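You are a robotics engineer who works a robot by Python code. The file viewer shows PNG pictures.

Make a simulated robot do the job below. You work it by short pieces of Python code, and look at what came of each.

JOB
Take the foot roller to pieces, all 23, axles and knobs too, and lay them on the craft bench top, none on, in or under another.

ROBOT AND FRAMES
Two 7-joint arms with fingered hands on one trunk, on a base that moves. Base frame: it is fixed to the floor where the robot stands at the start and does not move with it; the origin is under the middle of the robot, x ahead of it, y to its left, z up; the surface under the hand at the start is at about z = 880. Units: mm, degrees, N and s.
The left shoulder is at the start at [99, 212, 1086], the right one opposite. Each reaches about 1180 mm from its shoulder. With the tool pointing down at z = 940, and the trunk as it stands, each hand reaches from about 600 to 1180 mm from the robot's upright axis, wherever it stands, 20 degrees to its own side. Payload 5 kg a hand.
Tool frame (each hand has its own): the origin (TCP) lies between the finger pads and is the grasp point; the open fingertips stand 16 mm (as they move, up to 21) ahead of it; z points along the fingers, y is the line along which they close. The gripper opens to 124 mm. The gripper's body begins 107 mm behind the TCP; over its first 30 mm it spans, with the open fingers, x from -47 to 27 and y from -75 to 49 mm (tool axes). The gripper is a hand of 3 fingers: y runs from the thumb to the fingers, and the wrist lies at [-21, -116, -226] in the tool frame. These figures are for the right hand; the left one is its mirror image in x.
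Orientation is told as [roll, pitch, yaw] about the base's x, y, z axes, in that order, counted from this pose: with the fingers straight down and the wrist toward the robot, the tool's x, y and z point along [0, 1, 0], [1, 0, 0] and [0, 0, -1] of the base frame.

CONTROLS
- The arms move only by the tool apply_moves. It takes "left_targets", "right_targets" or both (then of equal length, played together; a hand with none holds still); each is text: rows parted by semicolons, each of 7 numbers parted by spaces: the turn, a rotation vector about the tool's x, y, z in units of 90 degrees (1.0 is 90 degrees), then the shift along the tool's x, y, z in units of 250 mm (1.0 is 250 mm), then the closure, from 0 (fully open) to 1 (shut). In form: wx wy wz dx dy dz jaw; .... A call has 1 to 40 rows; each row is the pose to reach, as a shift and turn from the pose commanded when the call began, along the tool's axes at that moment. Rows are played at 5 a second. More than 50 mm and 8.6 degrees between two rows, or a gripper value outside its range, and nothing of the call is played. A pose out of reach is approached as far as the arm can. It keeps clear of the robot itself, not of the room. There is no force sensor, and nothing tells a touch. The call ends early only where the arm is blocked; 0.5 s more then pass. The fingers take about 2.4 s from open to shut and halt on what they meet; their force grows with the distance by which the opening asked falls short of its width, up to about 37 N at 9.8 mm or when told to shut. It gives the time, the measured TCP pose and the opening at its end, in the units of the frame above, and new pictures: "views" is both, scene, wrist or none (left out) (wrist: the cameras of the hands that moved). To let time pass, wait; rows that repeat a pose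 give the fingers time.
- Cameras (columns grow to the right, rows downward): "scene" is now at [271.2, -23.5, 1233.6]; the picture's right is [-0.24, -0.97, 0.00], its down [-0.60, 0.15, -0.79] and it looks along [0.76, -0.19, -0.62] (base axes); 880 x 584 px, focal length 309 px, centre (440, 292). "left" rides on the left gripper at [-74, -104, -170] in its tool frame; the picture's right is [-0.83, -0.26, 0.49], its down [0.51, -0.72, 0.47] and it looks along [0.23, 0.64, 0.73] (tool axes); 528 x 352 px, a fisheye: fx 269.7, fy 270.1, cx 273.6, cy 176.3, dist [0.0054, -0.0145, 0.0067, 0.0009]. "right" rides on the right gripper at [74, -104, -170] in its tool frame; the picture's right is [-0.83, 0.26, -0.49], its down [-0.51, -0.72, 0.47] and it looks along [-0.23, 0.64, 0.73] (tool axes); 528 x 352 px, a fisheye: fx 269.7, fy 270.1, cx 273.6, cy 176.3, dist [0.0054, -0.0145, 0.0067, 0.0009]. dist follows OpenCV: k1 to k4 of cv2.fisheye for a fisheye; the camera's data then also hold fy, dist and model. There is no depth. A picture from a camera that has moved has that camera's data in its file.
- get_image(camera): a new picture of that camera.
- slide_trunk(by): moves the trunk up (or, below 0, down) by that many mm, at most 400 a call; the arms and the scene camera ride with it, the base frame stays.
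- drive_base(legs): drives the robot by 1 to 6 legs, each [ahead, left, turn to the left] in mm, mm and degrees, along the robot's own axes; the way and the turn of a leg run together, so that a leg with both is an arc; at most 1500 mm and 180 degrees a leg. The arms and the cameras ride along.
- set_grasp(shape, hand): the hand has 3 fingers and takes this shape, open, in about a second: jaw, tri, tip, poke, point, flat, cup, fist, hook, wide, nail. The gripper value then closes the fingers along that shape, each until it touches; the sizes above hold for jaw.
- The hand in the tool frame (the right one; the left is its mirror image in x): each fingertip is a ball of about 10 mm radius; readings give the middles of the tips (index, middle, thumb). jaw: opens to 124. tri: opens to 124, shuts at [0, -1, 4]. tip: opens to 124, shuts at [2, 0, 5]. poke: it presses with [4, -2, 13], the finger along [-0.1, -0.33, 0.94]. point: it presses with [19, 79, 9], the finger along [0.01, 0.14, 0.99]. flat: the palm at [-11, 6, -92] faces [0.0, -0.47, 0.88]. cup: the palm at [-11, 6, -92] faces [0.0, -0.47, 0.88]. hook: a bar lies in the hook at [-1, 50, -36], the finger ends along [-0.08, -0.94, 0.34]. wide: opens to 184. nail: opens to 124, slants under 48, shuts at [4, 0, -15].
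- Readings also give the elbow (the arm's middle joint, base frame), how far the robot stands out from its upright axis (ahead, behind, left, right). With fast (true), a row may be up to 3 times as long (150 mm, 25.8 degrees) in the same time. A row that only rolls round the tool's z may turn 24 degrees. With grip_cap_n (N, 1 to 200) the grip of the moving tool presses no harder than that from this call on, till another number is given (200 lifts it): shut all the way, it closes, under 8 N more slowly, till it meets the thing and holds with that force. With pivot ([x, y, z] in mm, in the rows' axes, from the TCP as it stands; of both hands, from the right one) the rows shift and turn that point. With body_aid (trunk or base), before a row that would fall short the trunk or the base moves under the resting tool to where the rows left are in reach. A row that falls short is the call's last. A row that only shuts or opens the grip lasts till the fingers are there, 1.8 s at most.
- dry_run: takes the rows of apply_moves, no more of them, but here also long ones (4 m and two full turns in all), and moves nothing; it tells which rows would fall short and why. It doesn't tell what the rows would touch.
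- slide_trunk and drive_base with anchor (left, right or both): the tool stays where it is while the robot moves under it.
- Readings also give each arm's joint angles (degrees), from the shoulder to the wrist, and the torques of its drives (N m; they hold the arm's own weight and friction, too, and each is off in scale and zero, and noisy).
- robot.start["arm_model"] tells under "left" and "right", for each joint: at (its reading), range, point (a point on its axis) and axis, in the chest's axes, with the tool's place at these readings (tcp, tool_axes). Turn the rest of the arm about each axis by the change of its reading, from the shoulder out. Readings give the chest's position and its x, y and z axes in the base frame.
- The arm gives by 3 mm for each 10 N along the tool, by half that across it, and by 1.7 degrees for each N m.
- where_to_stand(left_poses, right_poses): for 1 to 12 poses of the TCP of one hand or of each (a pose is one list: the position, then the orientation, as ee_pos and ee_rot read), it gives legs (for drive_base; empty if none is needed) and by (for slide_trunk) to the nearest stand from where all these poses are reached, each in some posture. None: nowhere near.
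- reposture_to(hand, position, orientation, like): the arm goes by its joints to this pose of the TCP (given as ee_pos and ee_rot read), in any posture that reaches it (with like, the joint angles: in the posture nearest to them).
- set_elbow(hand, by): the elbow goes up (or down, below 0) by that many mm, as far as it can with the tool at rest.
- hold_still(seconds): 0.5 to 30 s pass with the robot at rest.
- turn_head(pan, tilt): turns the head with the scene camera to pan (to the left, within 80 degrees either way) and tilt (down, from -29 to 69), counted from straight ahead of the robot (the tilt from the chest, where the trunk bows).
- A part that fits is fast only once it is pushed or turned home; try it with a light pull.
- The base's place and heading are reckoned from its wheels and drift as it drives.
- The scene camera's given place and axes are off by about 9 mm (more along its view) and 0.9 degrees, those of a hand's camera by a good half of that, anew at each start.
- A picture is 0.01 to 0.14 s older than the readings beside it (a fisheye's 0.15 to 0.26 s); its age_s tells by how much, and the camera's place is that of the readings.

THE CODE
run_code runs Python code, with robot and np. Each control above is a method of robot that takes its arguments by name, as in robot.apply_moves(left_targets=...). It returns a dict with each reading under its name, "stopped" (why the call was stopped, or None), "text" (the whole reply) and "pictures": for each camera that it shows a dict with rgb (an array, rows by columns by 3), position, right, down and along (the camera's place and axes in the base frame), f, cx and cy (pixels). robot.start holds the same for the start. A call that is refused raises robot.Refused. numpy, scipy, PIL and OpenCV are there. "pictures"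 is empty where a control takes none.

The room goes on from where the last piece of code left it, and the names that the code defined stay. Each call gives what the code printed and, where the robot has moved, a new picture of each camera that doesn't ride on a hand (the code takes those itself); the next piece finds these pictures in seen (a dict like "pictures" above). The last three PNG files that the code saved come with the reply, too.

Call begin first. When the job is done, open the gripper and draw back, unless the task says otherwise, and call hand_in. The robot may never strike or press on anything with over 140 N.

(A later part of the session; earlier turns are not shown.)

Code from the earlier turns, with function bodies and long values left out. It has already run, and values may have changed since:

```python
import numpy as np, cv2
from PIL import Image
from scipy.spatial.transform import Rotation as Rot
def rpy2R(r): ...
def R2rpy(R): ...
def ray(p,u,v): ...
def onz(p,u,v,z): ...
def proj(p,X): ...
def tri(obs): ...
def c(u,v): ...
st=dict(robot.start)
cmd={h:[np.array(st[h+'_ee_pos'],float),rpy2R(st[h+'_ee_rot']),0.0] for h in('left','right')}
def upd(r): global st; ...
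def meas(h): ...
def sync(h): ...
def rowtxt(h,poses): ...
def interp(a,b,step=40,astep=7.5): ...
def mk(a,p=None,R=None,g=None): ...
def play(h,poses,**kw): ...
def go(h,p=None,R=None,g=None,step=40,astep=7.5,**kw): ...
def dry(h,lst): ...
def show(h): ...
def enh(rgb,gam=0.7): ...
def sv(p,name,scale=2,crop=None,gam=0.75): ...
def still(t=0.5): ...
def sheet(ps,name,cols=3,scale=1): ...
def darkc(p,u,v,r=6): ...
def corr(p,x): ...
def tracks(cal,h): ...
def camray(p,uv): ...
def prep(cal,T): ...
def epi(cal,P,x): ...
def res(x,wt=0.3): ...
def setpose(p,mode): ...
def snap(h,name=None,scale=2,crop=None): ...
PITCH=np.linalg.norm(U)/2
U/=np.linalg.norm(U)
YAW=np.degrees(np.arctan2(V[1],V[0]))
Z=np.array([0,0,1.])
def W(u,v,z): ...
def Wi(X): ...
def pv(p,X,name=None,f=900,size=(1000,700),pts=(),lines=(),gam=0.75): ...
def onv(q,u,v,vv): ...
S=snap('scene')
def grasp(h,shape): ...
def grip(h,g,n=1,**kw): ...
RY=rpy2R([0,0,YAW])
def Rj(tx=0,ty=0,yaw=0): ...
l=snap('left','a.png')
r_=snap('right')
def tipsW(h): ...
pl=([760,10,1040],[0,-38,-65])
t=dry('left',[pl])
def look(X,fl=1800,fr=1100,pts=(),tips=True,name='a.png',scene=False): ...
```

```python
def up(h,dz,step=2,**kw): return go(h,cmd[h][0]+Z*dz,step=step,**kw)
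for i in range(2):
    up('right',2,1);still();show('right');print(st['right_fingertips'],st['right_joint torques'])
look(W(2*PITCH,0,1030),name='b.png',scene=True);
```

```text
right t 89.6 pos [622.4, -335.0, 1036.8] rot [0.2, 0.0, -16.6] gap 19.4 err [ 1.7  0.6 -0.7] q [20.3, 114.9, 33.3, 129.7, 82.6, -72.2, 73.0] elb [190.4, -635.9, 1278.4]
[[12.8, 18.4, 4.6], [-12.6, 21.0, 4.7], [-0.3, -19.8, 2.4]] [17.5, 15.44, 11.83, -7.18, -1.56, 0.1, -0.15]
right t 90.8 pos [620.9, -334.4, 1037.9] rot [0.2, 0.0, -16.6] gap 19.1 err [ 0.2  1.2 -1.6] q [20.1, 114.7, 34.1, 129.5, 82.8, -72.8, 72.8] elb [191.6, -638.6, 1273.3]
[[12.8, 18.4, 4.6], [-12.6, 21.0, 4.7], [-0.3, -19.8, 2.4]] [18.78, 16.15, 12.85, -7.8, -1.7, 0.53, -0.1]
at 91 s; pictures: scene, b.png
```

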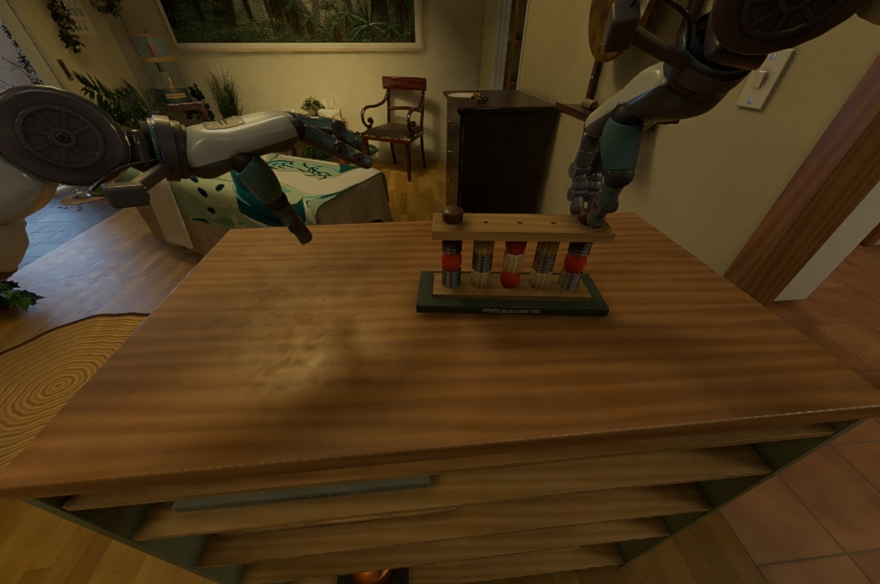

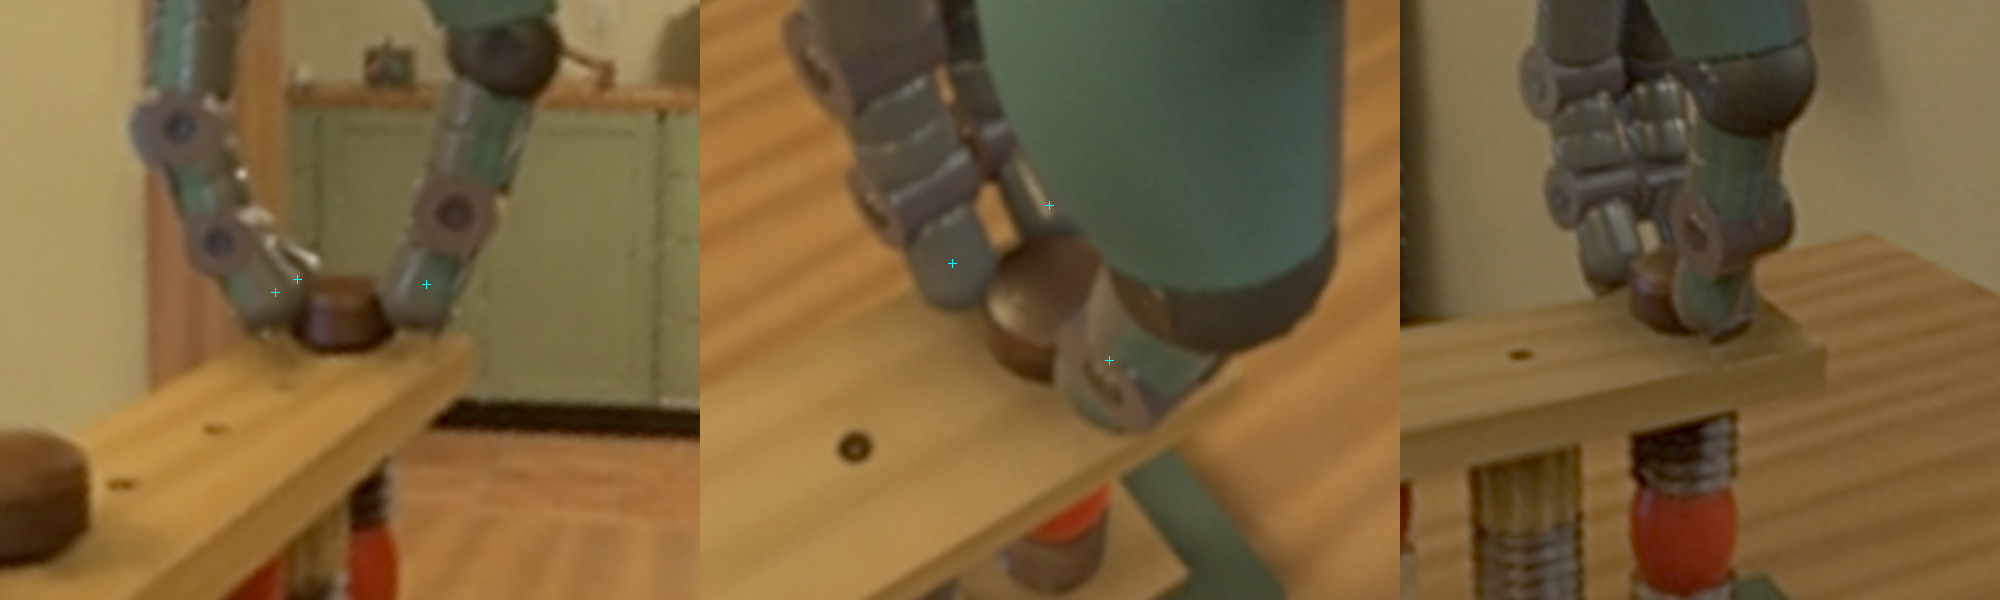

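```python
AM=robot.start['arm_model']
def jac(h):
    m=AM[h];q=np.array(st[h+'_joint angles'])-np.array(m['at']);P=np.array(m['point'],float);A=np.array(m['axis'],float);t=np.array(m['tcp'],float)
    for i in range(7):
        R=Rot.from_rotvec(A[i]*np.radians(q[i])).as_matrix()
        t=P[i]+R@(t-P[i])
        for j in range(i+1,7): P[j]=P[i]+R@(P[j]-P[i]);A[j]=R@A[j]
    C=np.array(st['chest axes']).T
    J=np.array([np.r_[C@np.cross(A[i],t-P[i])/1000,C@A[i]] for i in range(7)])
    return J,C@t+np.array(st['chest position'])
def tq(h): return np.array(st[h+'_joint torques'])
def force(h,t0):
    J,_=jac(h);w=np.array([1,1,1,1.5,3,3,3]);return np.linalg.lstsq(J[:,:3]*w[:,None],(tq(h)-t0)*w,rcond=None)[0]
print(jac('right')[1],force('right',np.array([17.02, 15.94, 11.4, -6.89, -1.24, 0.07, -0.2])))
up('right',-3,1.5)
grip('right',0.72,2)
go('right',W(2*PITCH+0.7,-1.5,1033.3),RY,step=2);still();show('right');t0=tq('right')
grip('right',1.0,3,grip_cap_n=30);still();show('right');print(st['right_fingertips'],force('right',t0))
look(W(2*PITCH,0,1030),name='a.png');t0=tq('right')
go('right',R=Rj(yaw=25),astep=4);still();show('right');print(st['right_fingertips'],force('right',t0),tq('right')-t0)
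look(W(2*PITCH,0,1030),name='b.png',scene=True);
```

```text
[ 621.4 -334.5 1039.5] [1.3 0.6 2.9]
right t 93.9 pos [621.1, -334.8, 1034.6] rot [0.2, 0.0, -16.6] gap 35.8 err [0.4 0.8 1.3] q [19.9, 114.5, 33.8, 129.8, 82.4, -72.6, 73.0] elb [193.3, -641.5, 1273.8]
right t 96.0 pos [621.3, -334.7, 1034.3] rot [0.2, -0.1, -16.6] gap 21.4 err [0.6 0.9 1. ] q [19.9, 114.5, 33.8, 129.8, 82.3, -72.6, 73.0] elb [193.3, -641.5, 1273.8]
[[11.6, 20.0, 5.7], [-12.5, 19.8, 5.4], [1.1, -19.8, 2.5]] [-0.2 -0.4  0.1]
right t 98.4 pos [620.4, -333.1, 1034.0] rot [-0.1, -0.1, 8.2] gap 20.1 err [-0.3  2.5  0.7] q [20.3, 107.4, 34.5, 127.2, 89.6, -64.1, 42.3] elb [175.6, -661.9, 1222.3]
[[12.2, 18.6, 3.6], [-13.1, 20.1, 5.0], [-0.9, -19.9, 3.8]] [ 1.5  1.6 -1.6] [-1.7  2.2  0.2  0.3  0.1  0.2 -0.1]
at 98 s; pictures: scene, a.png, b.png
```

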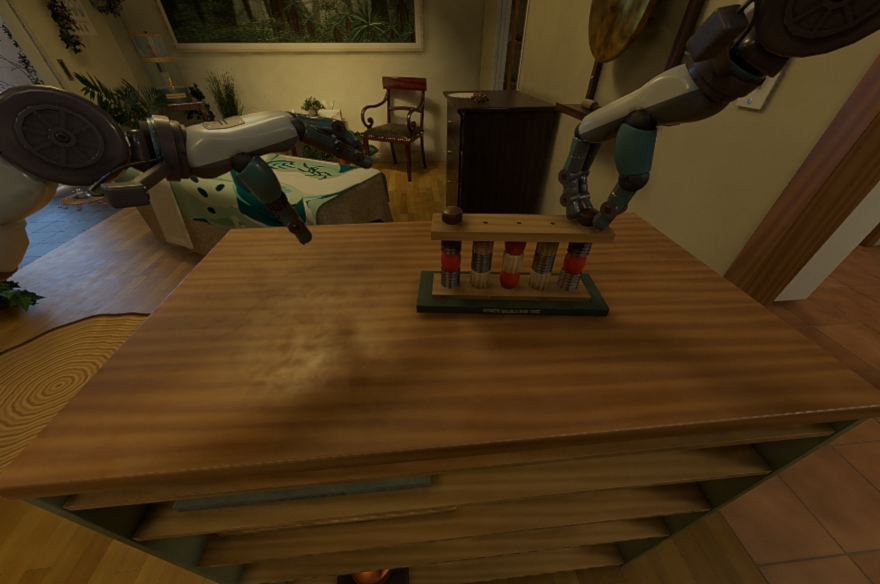

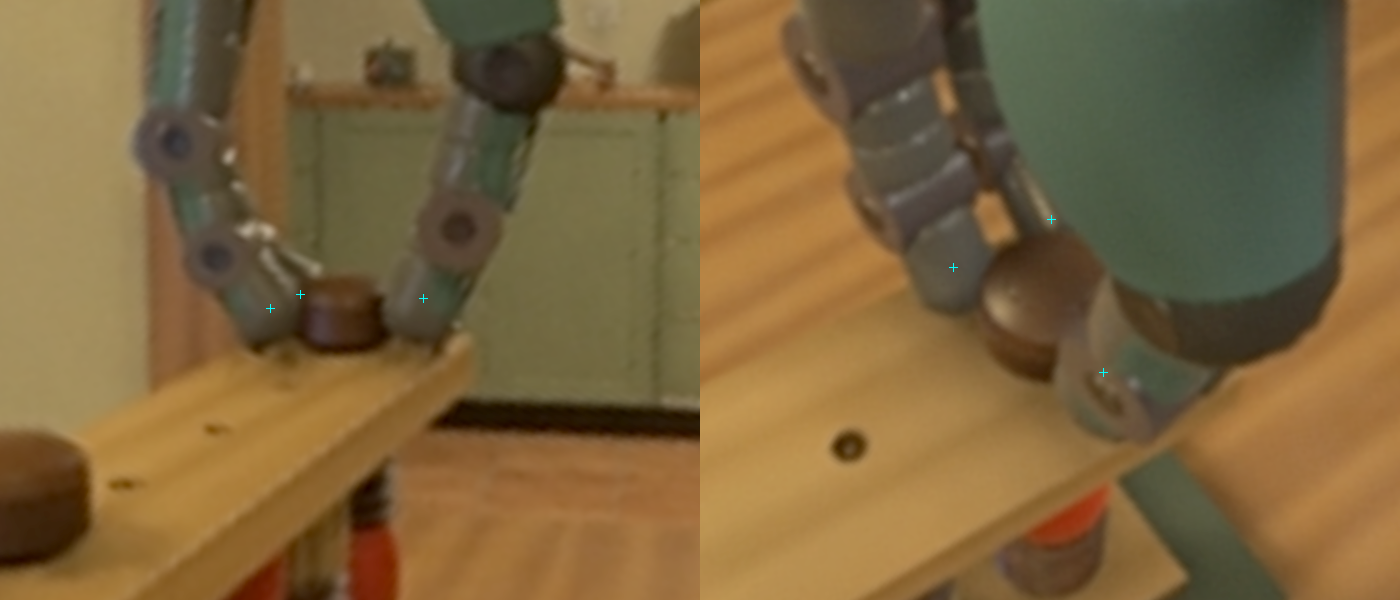

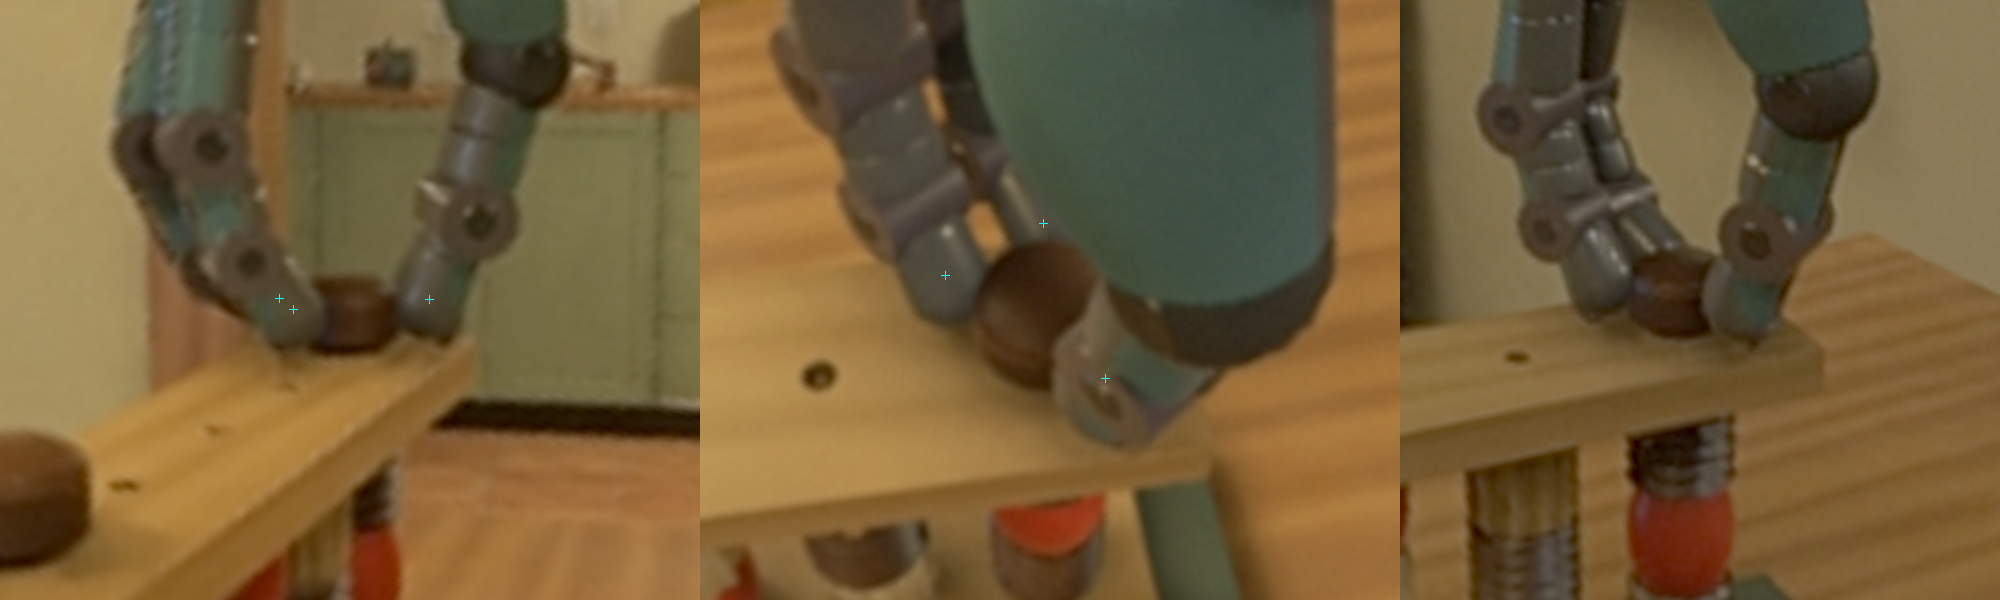

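```python
t0=tq('right');z0=meas('right')[0][2];ims=[]
for i in range(7):
    up('right',1.5,1.5);still();F=force('right',t0)
    print(i,cmd['right'][0][2],st['right_ee_pos'],st['right_ee_rot'],st['right_finger_gap'],F,st['right_fingertips'])
    ims.append(pv(snap('left'),W(2*PITCH,0,1025),f=2000,size=(400,350))['im'])
    if F[2]>15 or st['right_finger_gap']<17.5: break
while len(ims)%4: ims.append(ims[0]*0)
Image.fromarray(np.vstack([np.hstack(ims[i:i+4]) for i in range(0,len(ims),4)])).save('a.png')
look(W(2*PITCH,0,1030),name='b.png',scene=True);
```

```text
0 1034.8 [620.4, -333.3, 1034.2] [-0.1, -0.1, 8.2] 19.3 [-0.3  1.8  2.4] [[12.7, 18.4, 4.4], [-13.1, 20.1, 5.0], [-0.9, -19.9, 3.8]]
1 1036.3 [621.8, -334.0, 1035.8] [-0.1, 0.0, 8.2] 18.7 [-0.8  1.5  4.5] [[12.7, 18.4, 4.4], [-13.1, 20.1, 5.0], [-0.9, -19.9, 3.8]]
2 1037.8 [621.8, -334.3, 1037.5] [-0.1, 0.0, 8.3] 18.7 [-1.1  0.3  5.9] [[12.8, 18.8, 5.0], [-14.0, 19.5, 5.6], [0.9, -19.1, 2.7]]
3 1039.3 [621.4, -334.2, 1038.6] [0.0, 0.0, 8.3] 18.6 [-0.9 -0.1  5.8] [[12.8, 18.8, 5.0], [-14.0, 19.5, 5.6], [0.9, -19.1, 2.7]]
4 1040.8 [621.2, -334.3, 1038.9] [-0.1, 0.1, 8.4] 18.4 [-0.6 -1.1  6.5] [[12.8, 18.8, 5.0], [-14.0, 19.5, 5.6], [0.9, -19.1, 2.7]]
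5 1042.3 [622.0, -334.9, 1040.8] [-0.1, 0.1, 8.4] 19.0 [-1.1 -1.3  7.6] [[11.9, 19.8, 4.1], [-14.0, 19.5, 5.6], [0.9, -19.1, 2.7]]
6 1043.8 [621.5, -334.8, 1043.8] [-0.2, 0.0, 8.3] 19.3 [0.1 2.4 3.6] [[11.9, 19.8, 4.1], [-14.0, 19.5, 5.6], [0.9, -19.1, 2.7]]
at 106 s; pictures: scene, a.png, b.png
```

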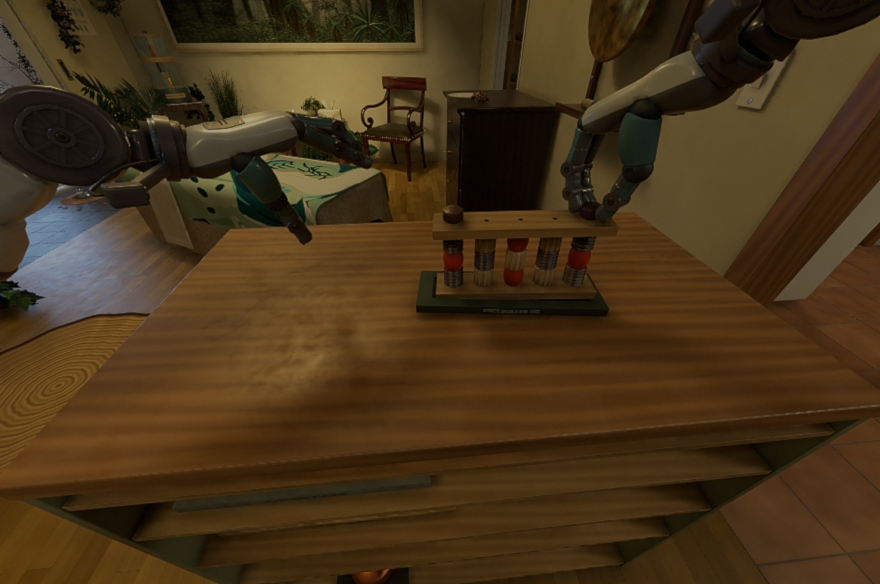

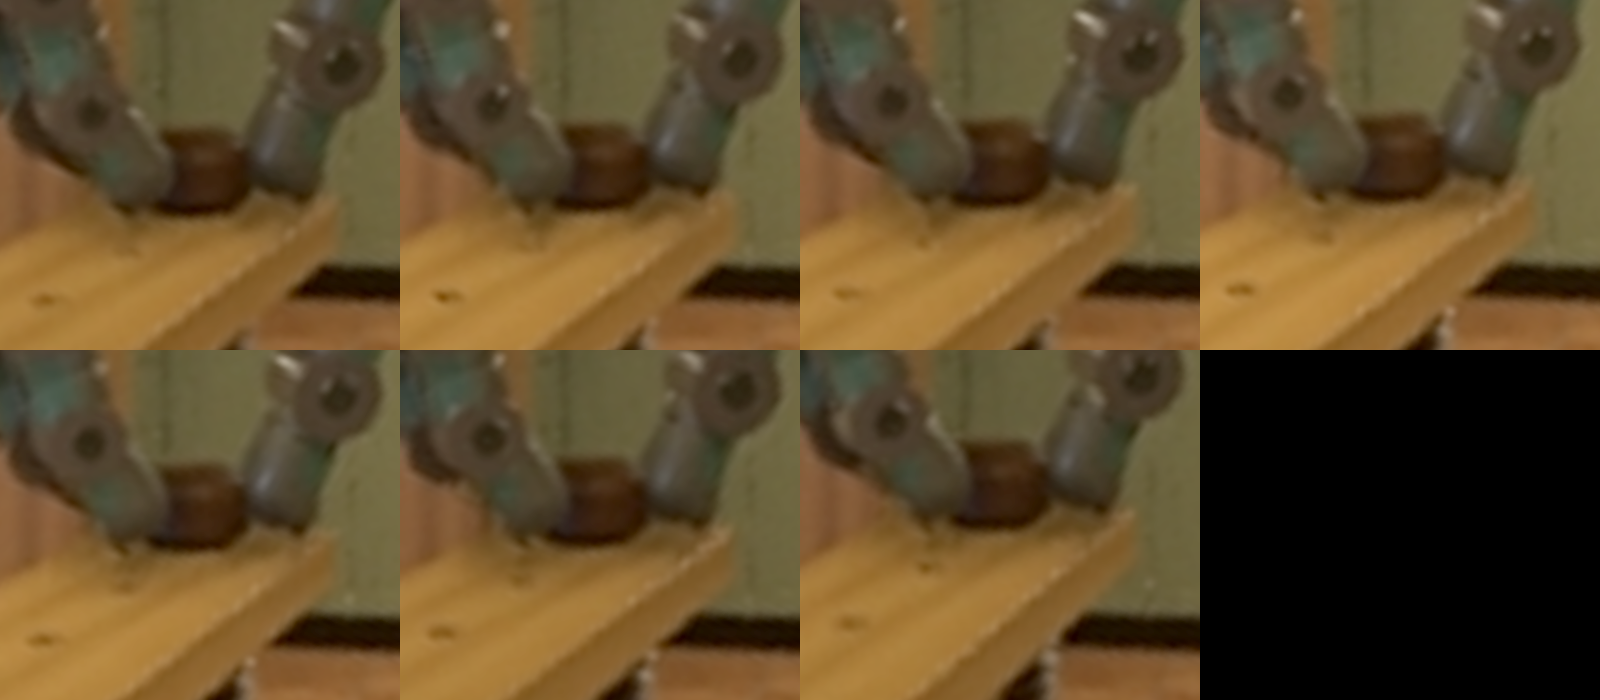

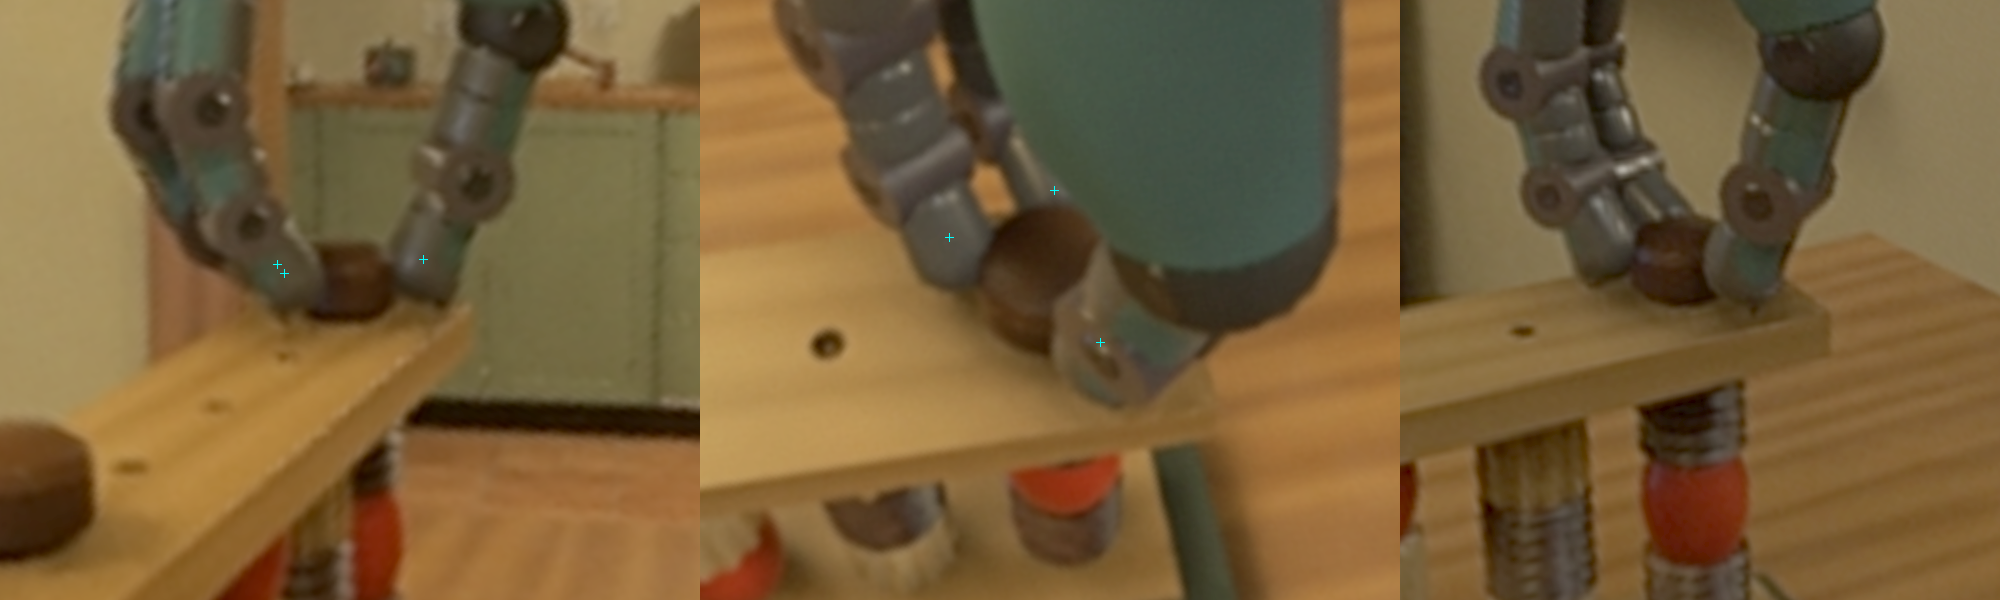

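```python
S2=snap('scene');l=snap('left');r_=snap('right')
pv(S2,W(0,0,965),'a.png',f=2000,size=(1400,900),gam=0.6)
pv(l,W(-50,0,930),'b.png',f=1400,size=(900,900),gam=0.6)
pv(r_,W(50,0,930),'c.png',f=1200,size=(900,900),gam=0.6);
```

```text
at 106 s; pictures: a.png, b.png, c.png
```

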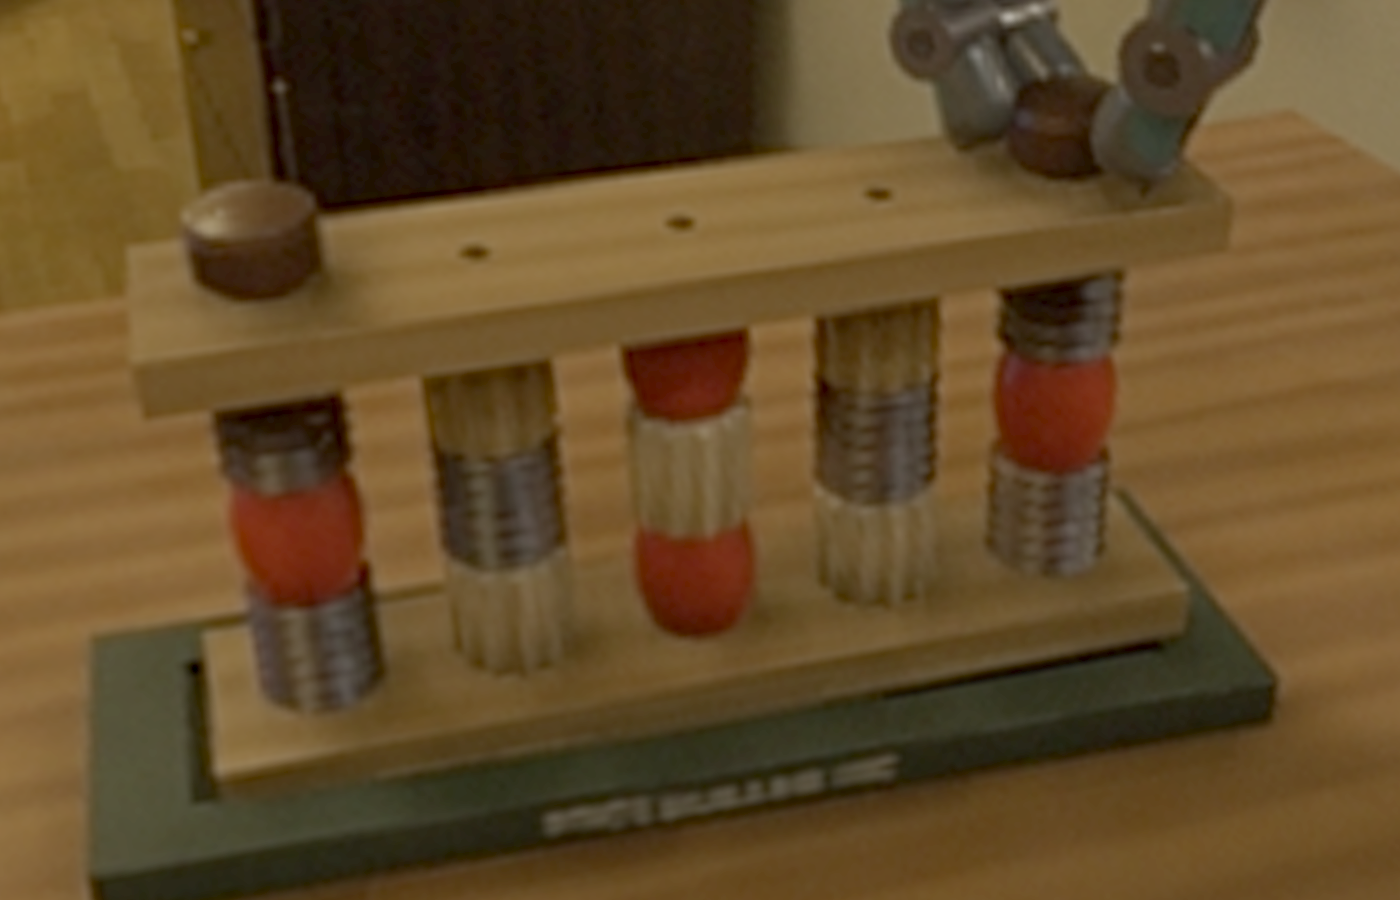

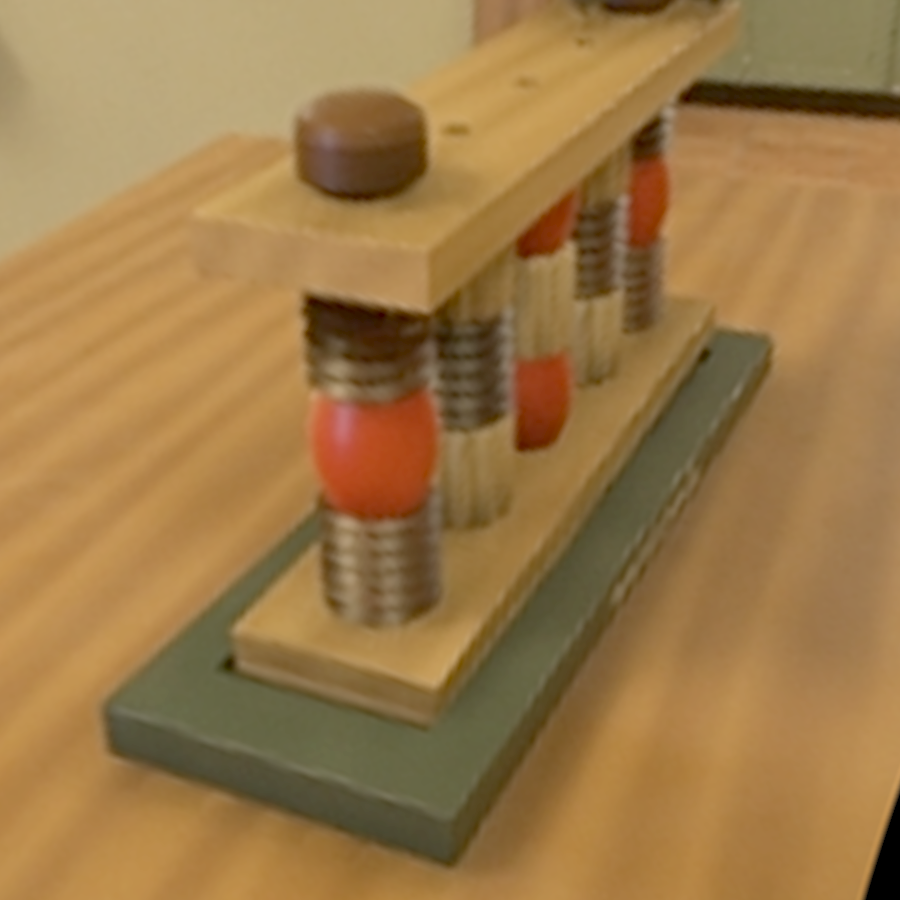

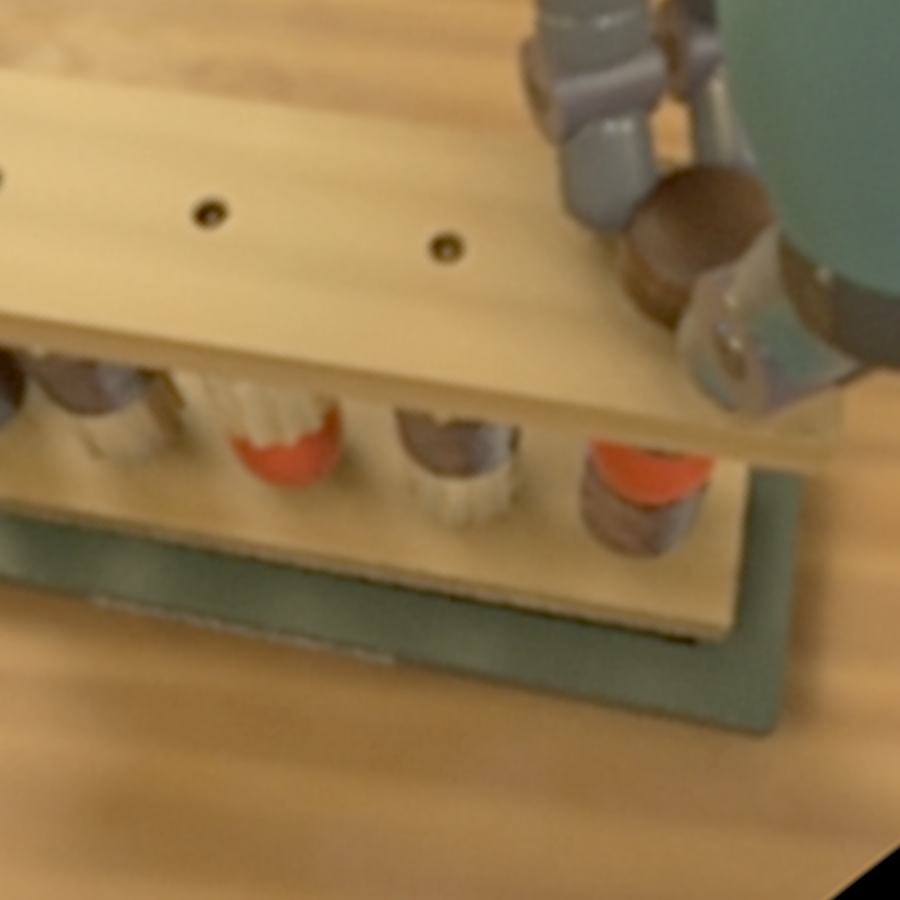

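```python
t0=tq('right')
go('right',cmd['right'][0]-6.5*U,step=1.5);still();show('right');print(force('right',t0))
pv(snap('scene'),W(0,0,965),'a.png',f=2000,size=(1400,900),gam=0.6)
go('right',cmd['right'][0]+1.0*U-5*Z,step=1.5);still();show('right');print(force('right',t0))
pv(snap('scene'),W(0,0,965),'b.png',f=2000,size=(1400,900),gam=0.6);
```

```text
right t 107.4 pos [622.5, -328.4, 1043.4] rot [-0.2, 0.0, 8.3] gap 18.9 err [-0.1  1.  -0.4] q [20.4, 108.9, 35.1, 126.6, 91.1, -64.0, 42.3] elb [176.5, -658.8, 1234.0]
[ 0.3  0.3 -0.6]
right t 109.1 pos [621.5, -330.8, 1039.3] rot [-0.1, 0.1, 8.2] gap 19.4 err [-0.8 -0.5  0.5] q [20.3, 108.5, 34.8, 126.8, 90.5, -63.9, 42.4] elb [177.1, -660.5, 1232.6]
[-0.3  2.9 -1.3]
at 109 s; pictures: scene, a.png, b.png
```

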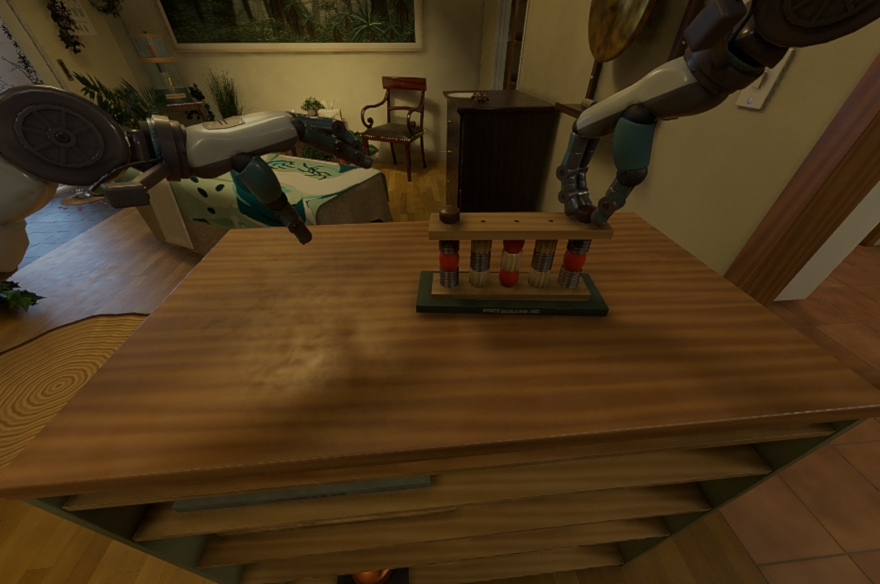

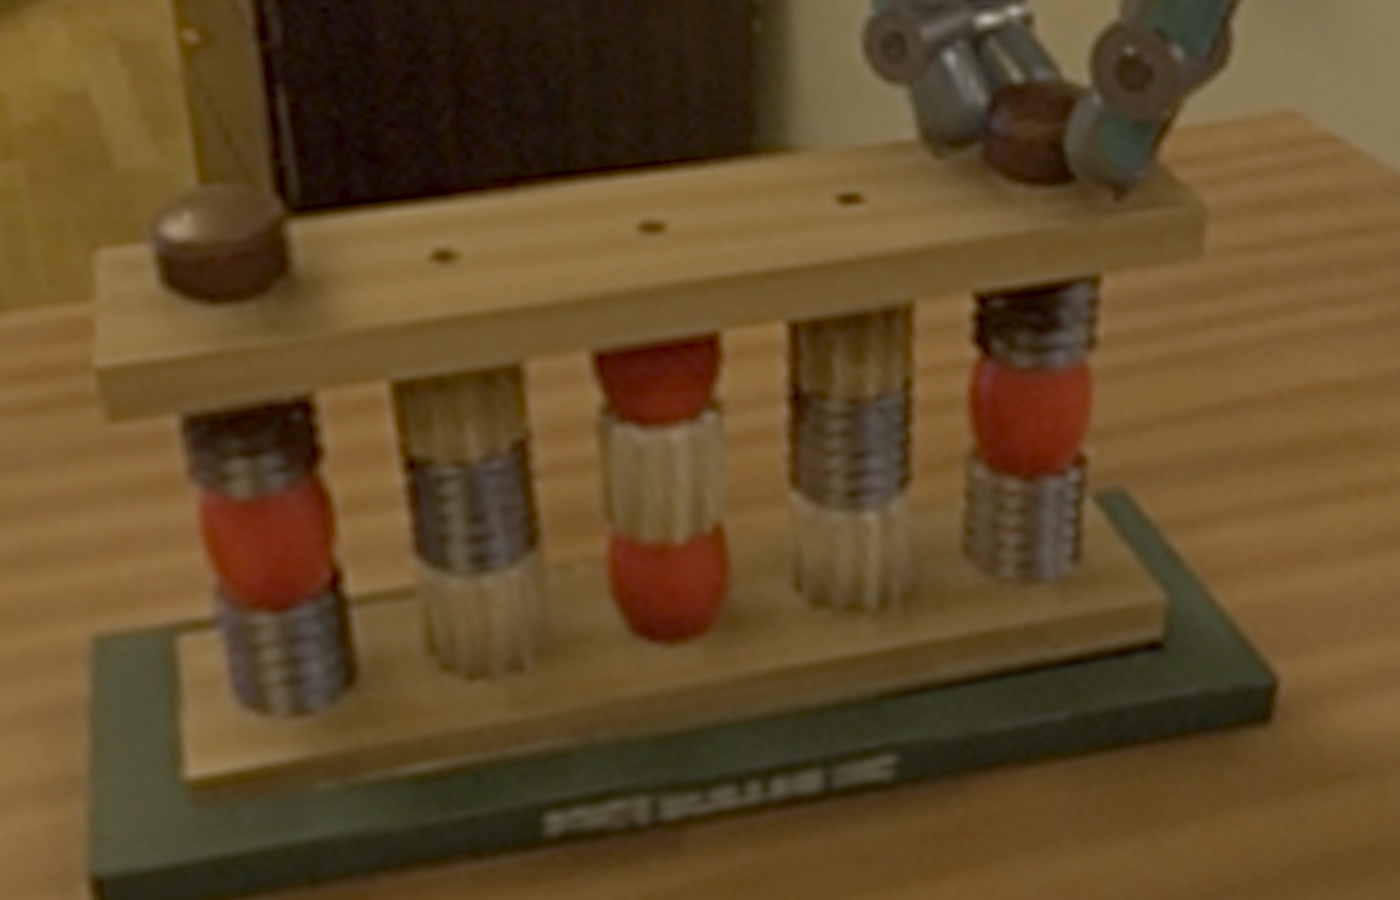

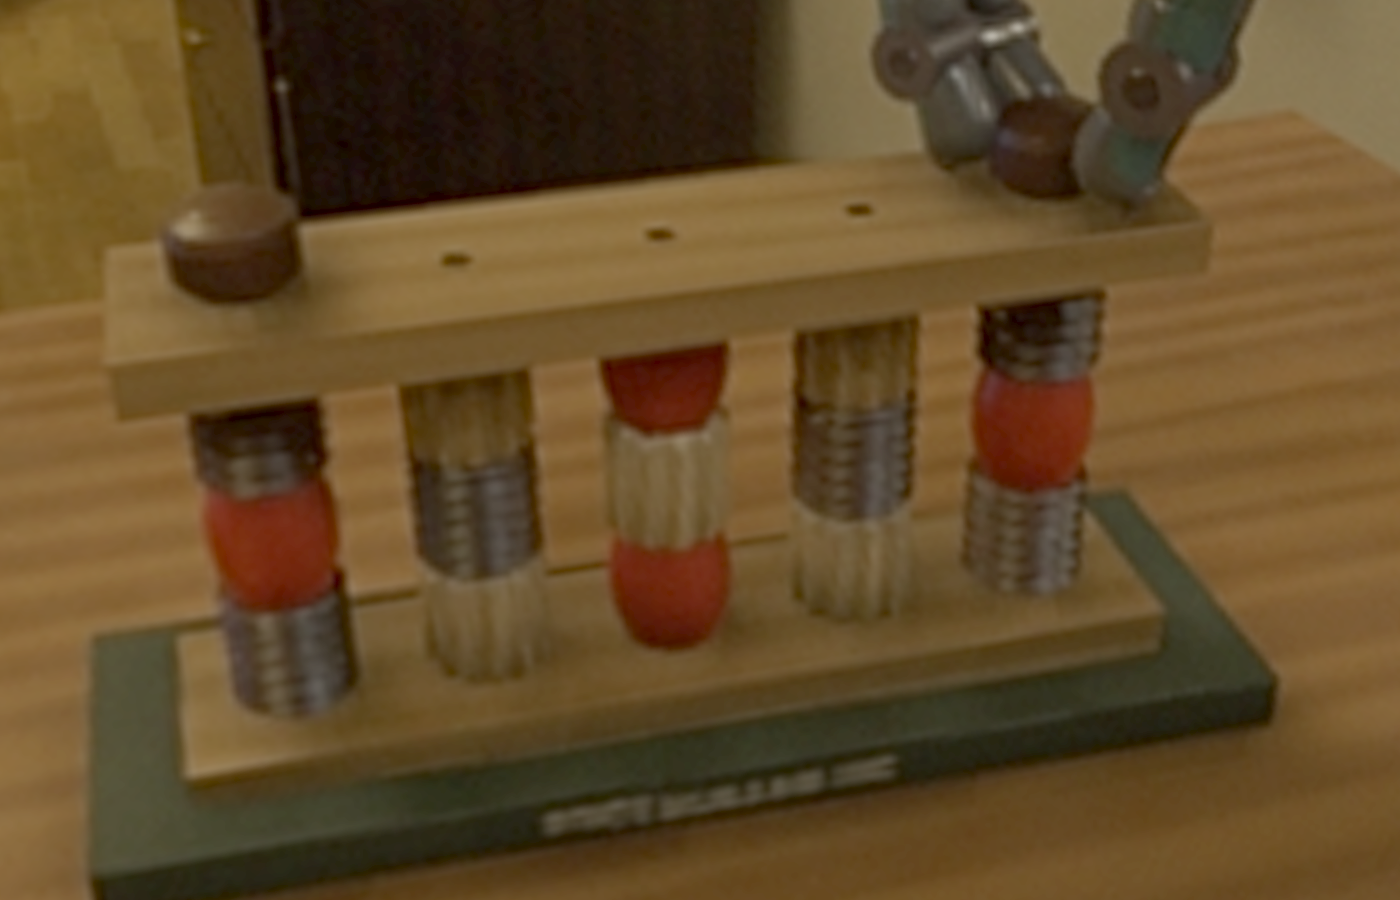

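```python
go('right',cmd['right'][0]+3.0*U-5*Z,step=1.5);still();show('right');print(force('right',t0))
pv(snap('scene'),W(0,0,965),'b.png',f=2000,size=(1400,900),gam=0.6);
look(W(2*PITCH,0,1030),name='a.png');
```

```text
right t 110.7 pos [621.2, -332.6, 1035.3] rot [0.0, 0.0, 8.2] gap 18.8 err [-0.2  0.6  1.5] q [20.3, 107.8, 34.4, 127.0, 90.0, -63.9, 42.1] elb [177.5, -662.2, 1226.9]
[-0.5  1.9 -2.6]
at 111 s; pictures: scene, b.png, a.png
```

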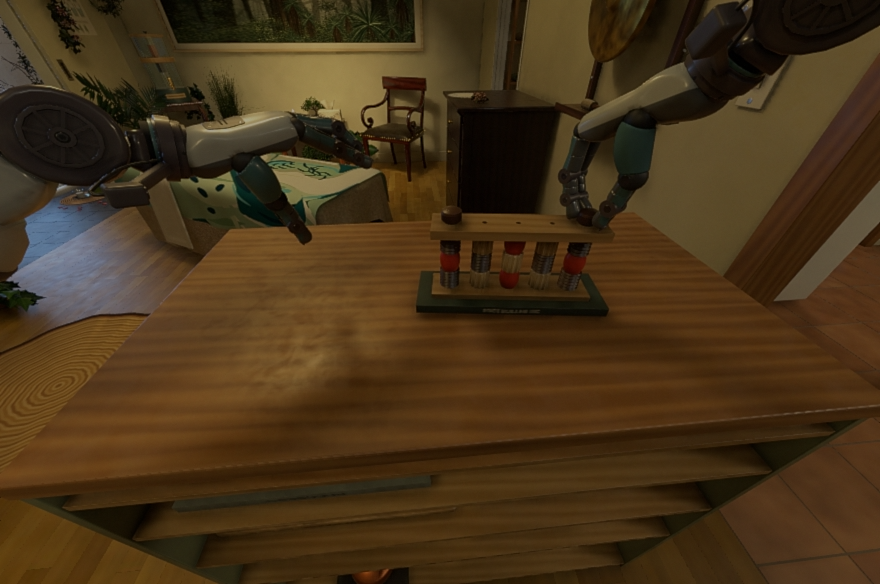

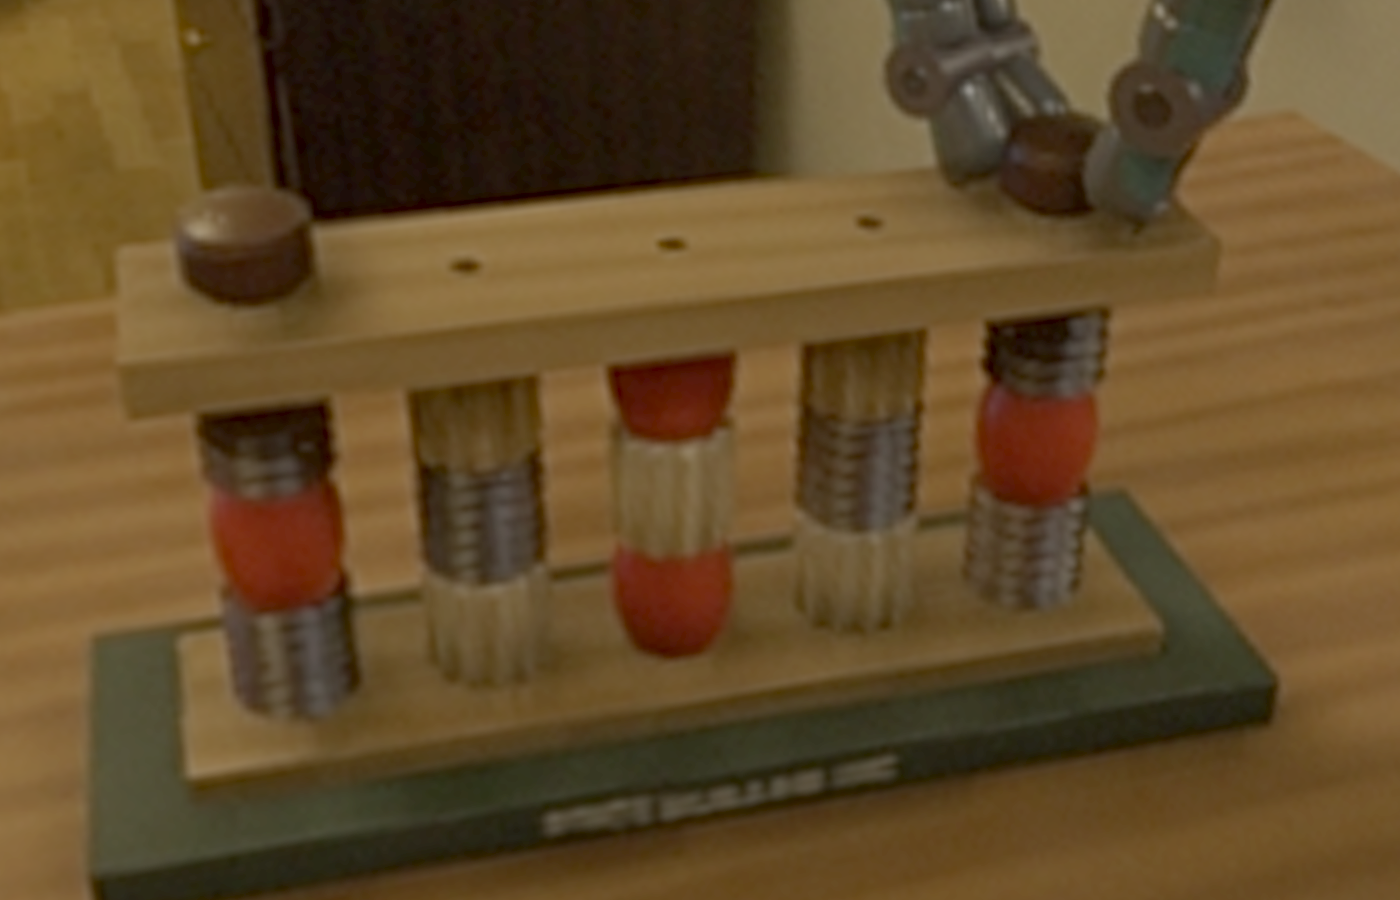

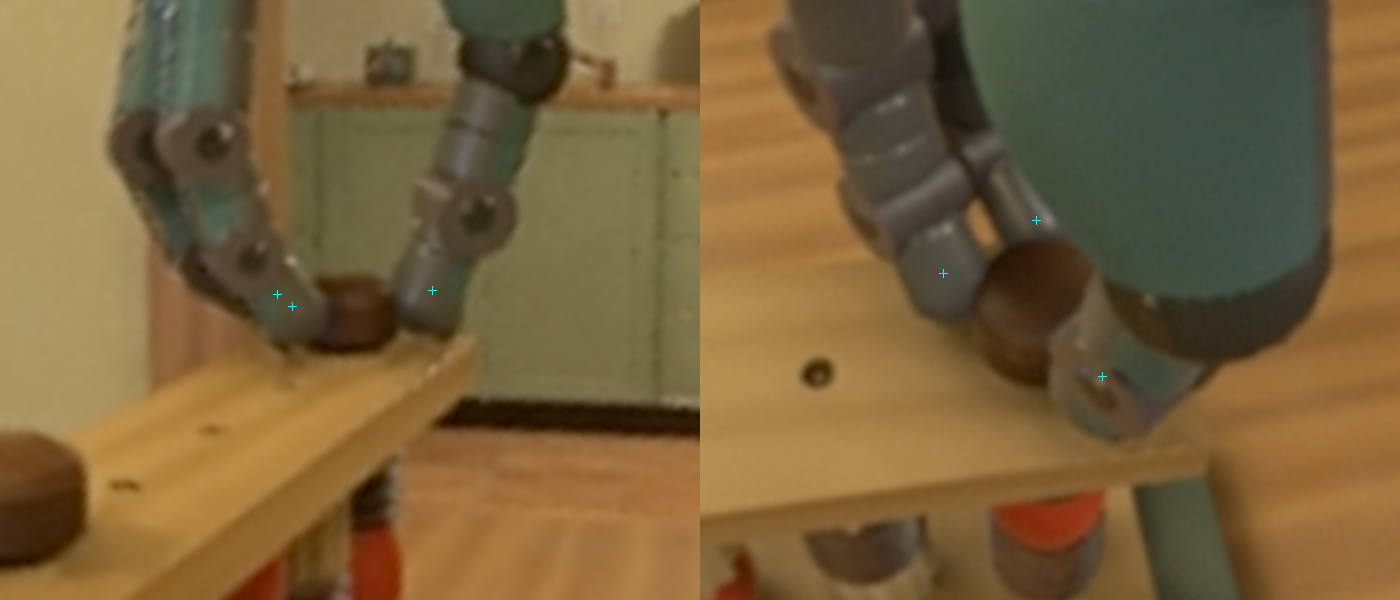

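```python
P5=W(2*PITCH+0.3,0.3,1034)
def kp(yaw,P=None,z=None):
    P=P5.copy() if P is None else P.copy()
    if z is not None:P[2]=z
    R=Rj(yaw=yaw);return P-1.2*R[:,1],R
print(dry('right',[kp(y) for y in(45,65,85,105,125)]))
print(dry('right',[kp(y) for y in(5,-15,-35,-55,-75)]))
print(cmd['right'][0]-kp(25)[0])
```

```text
every row is in reach
right fingertips at the last pose, as now bent (base frame): [[606.0, -323.0, 1031.0], [628.0, -313.0, 1030.0], [629.0, -356.0, 1032.0]]
every row is in reach
right fingertips at the last pose, as now bent (base frame): [[634.0, -352.0, 1031.0], [610.0, -353.0, 1030.0], [623.0, -313.0, 1032.0]]
[ 0.1  2.7 -0.2]
at 111 s; pictures: scene
```

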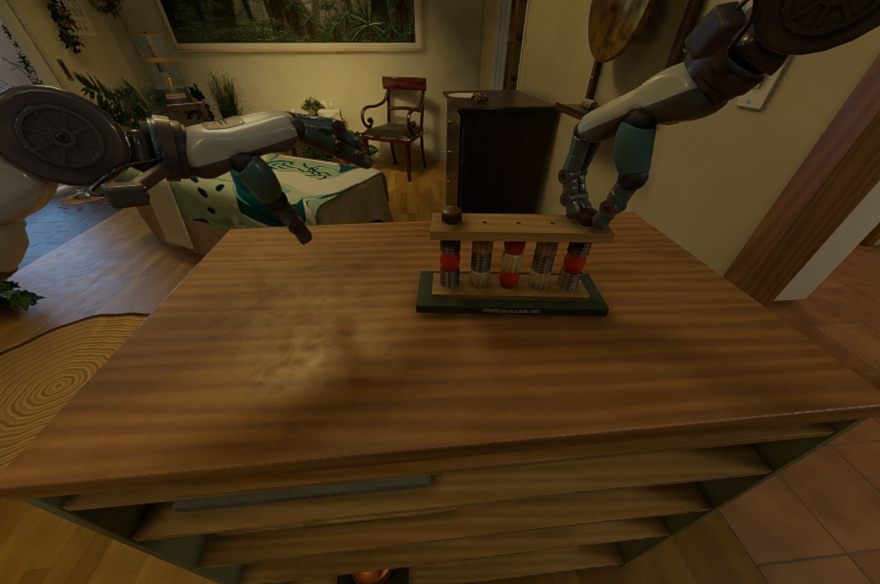

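```python
Image.fromarray(enh(S['rgb'])).crop((560,0,880,400)).resize((960,1200),Image.BICUBIC).save('a.png')
l=snap('left','b.png')
```

```text
at 111 s; pictures: a.png, b.png
```

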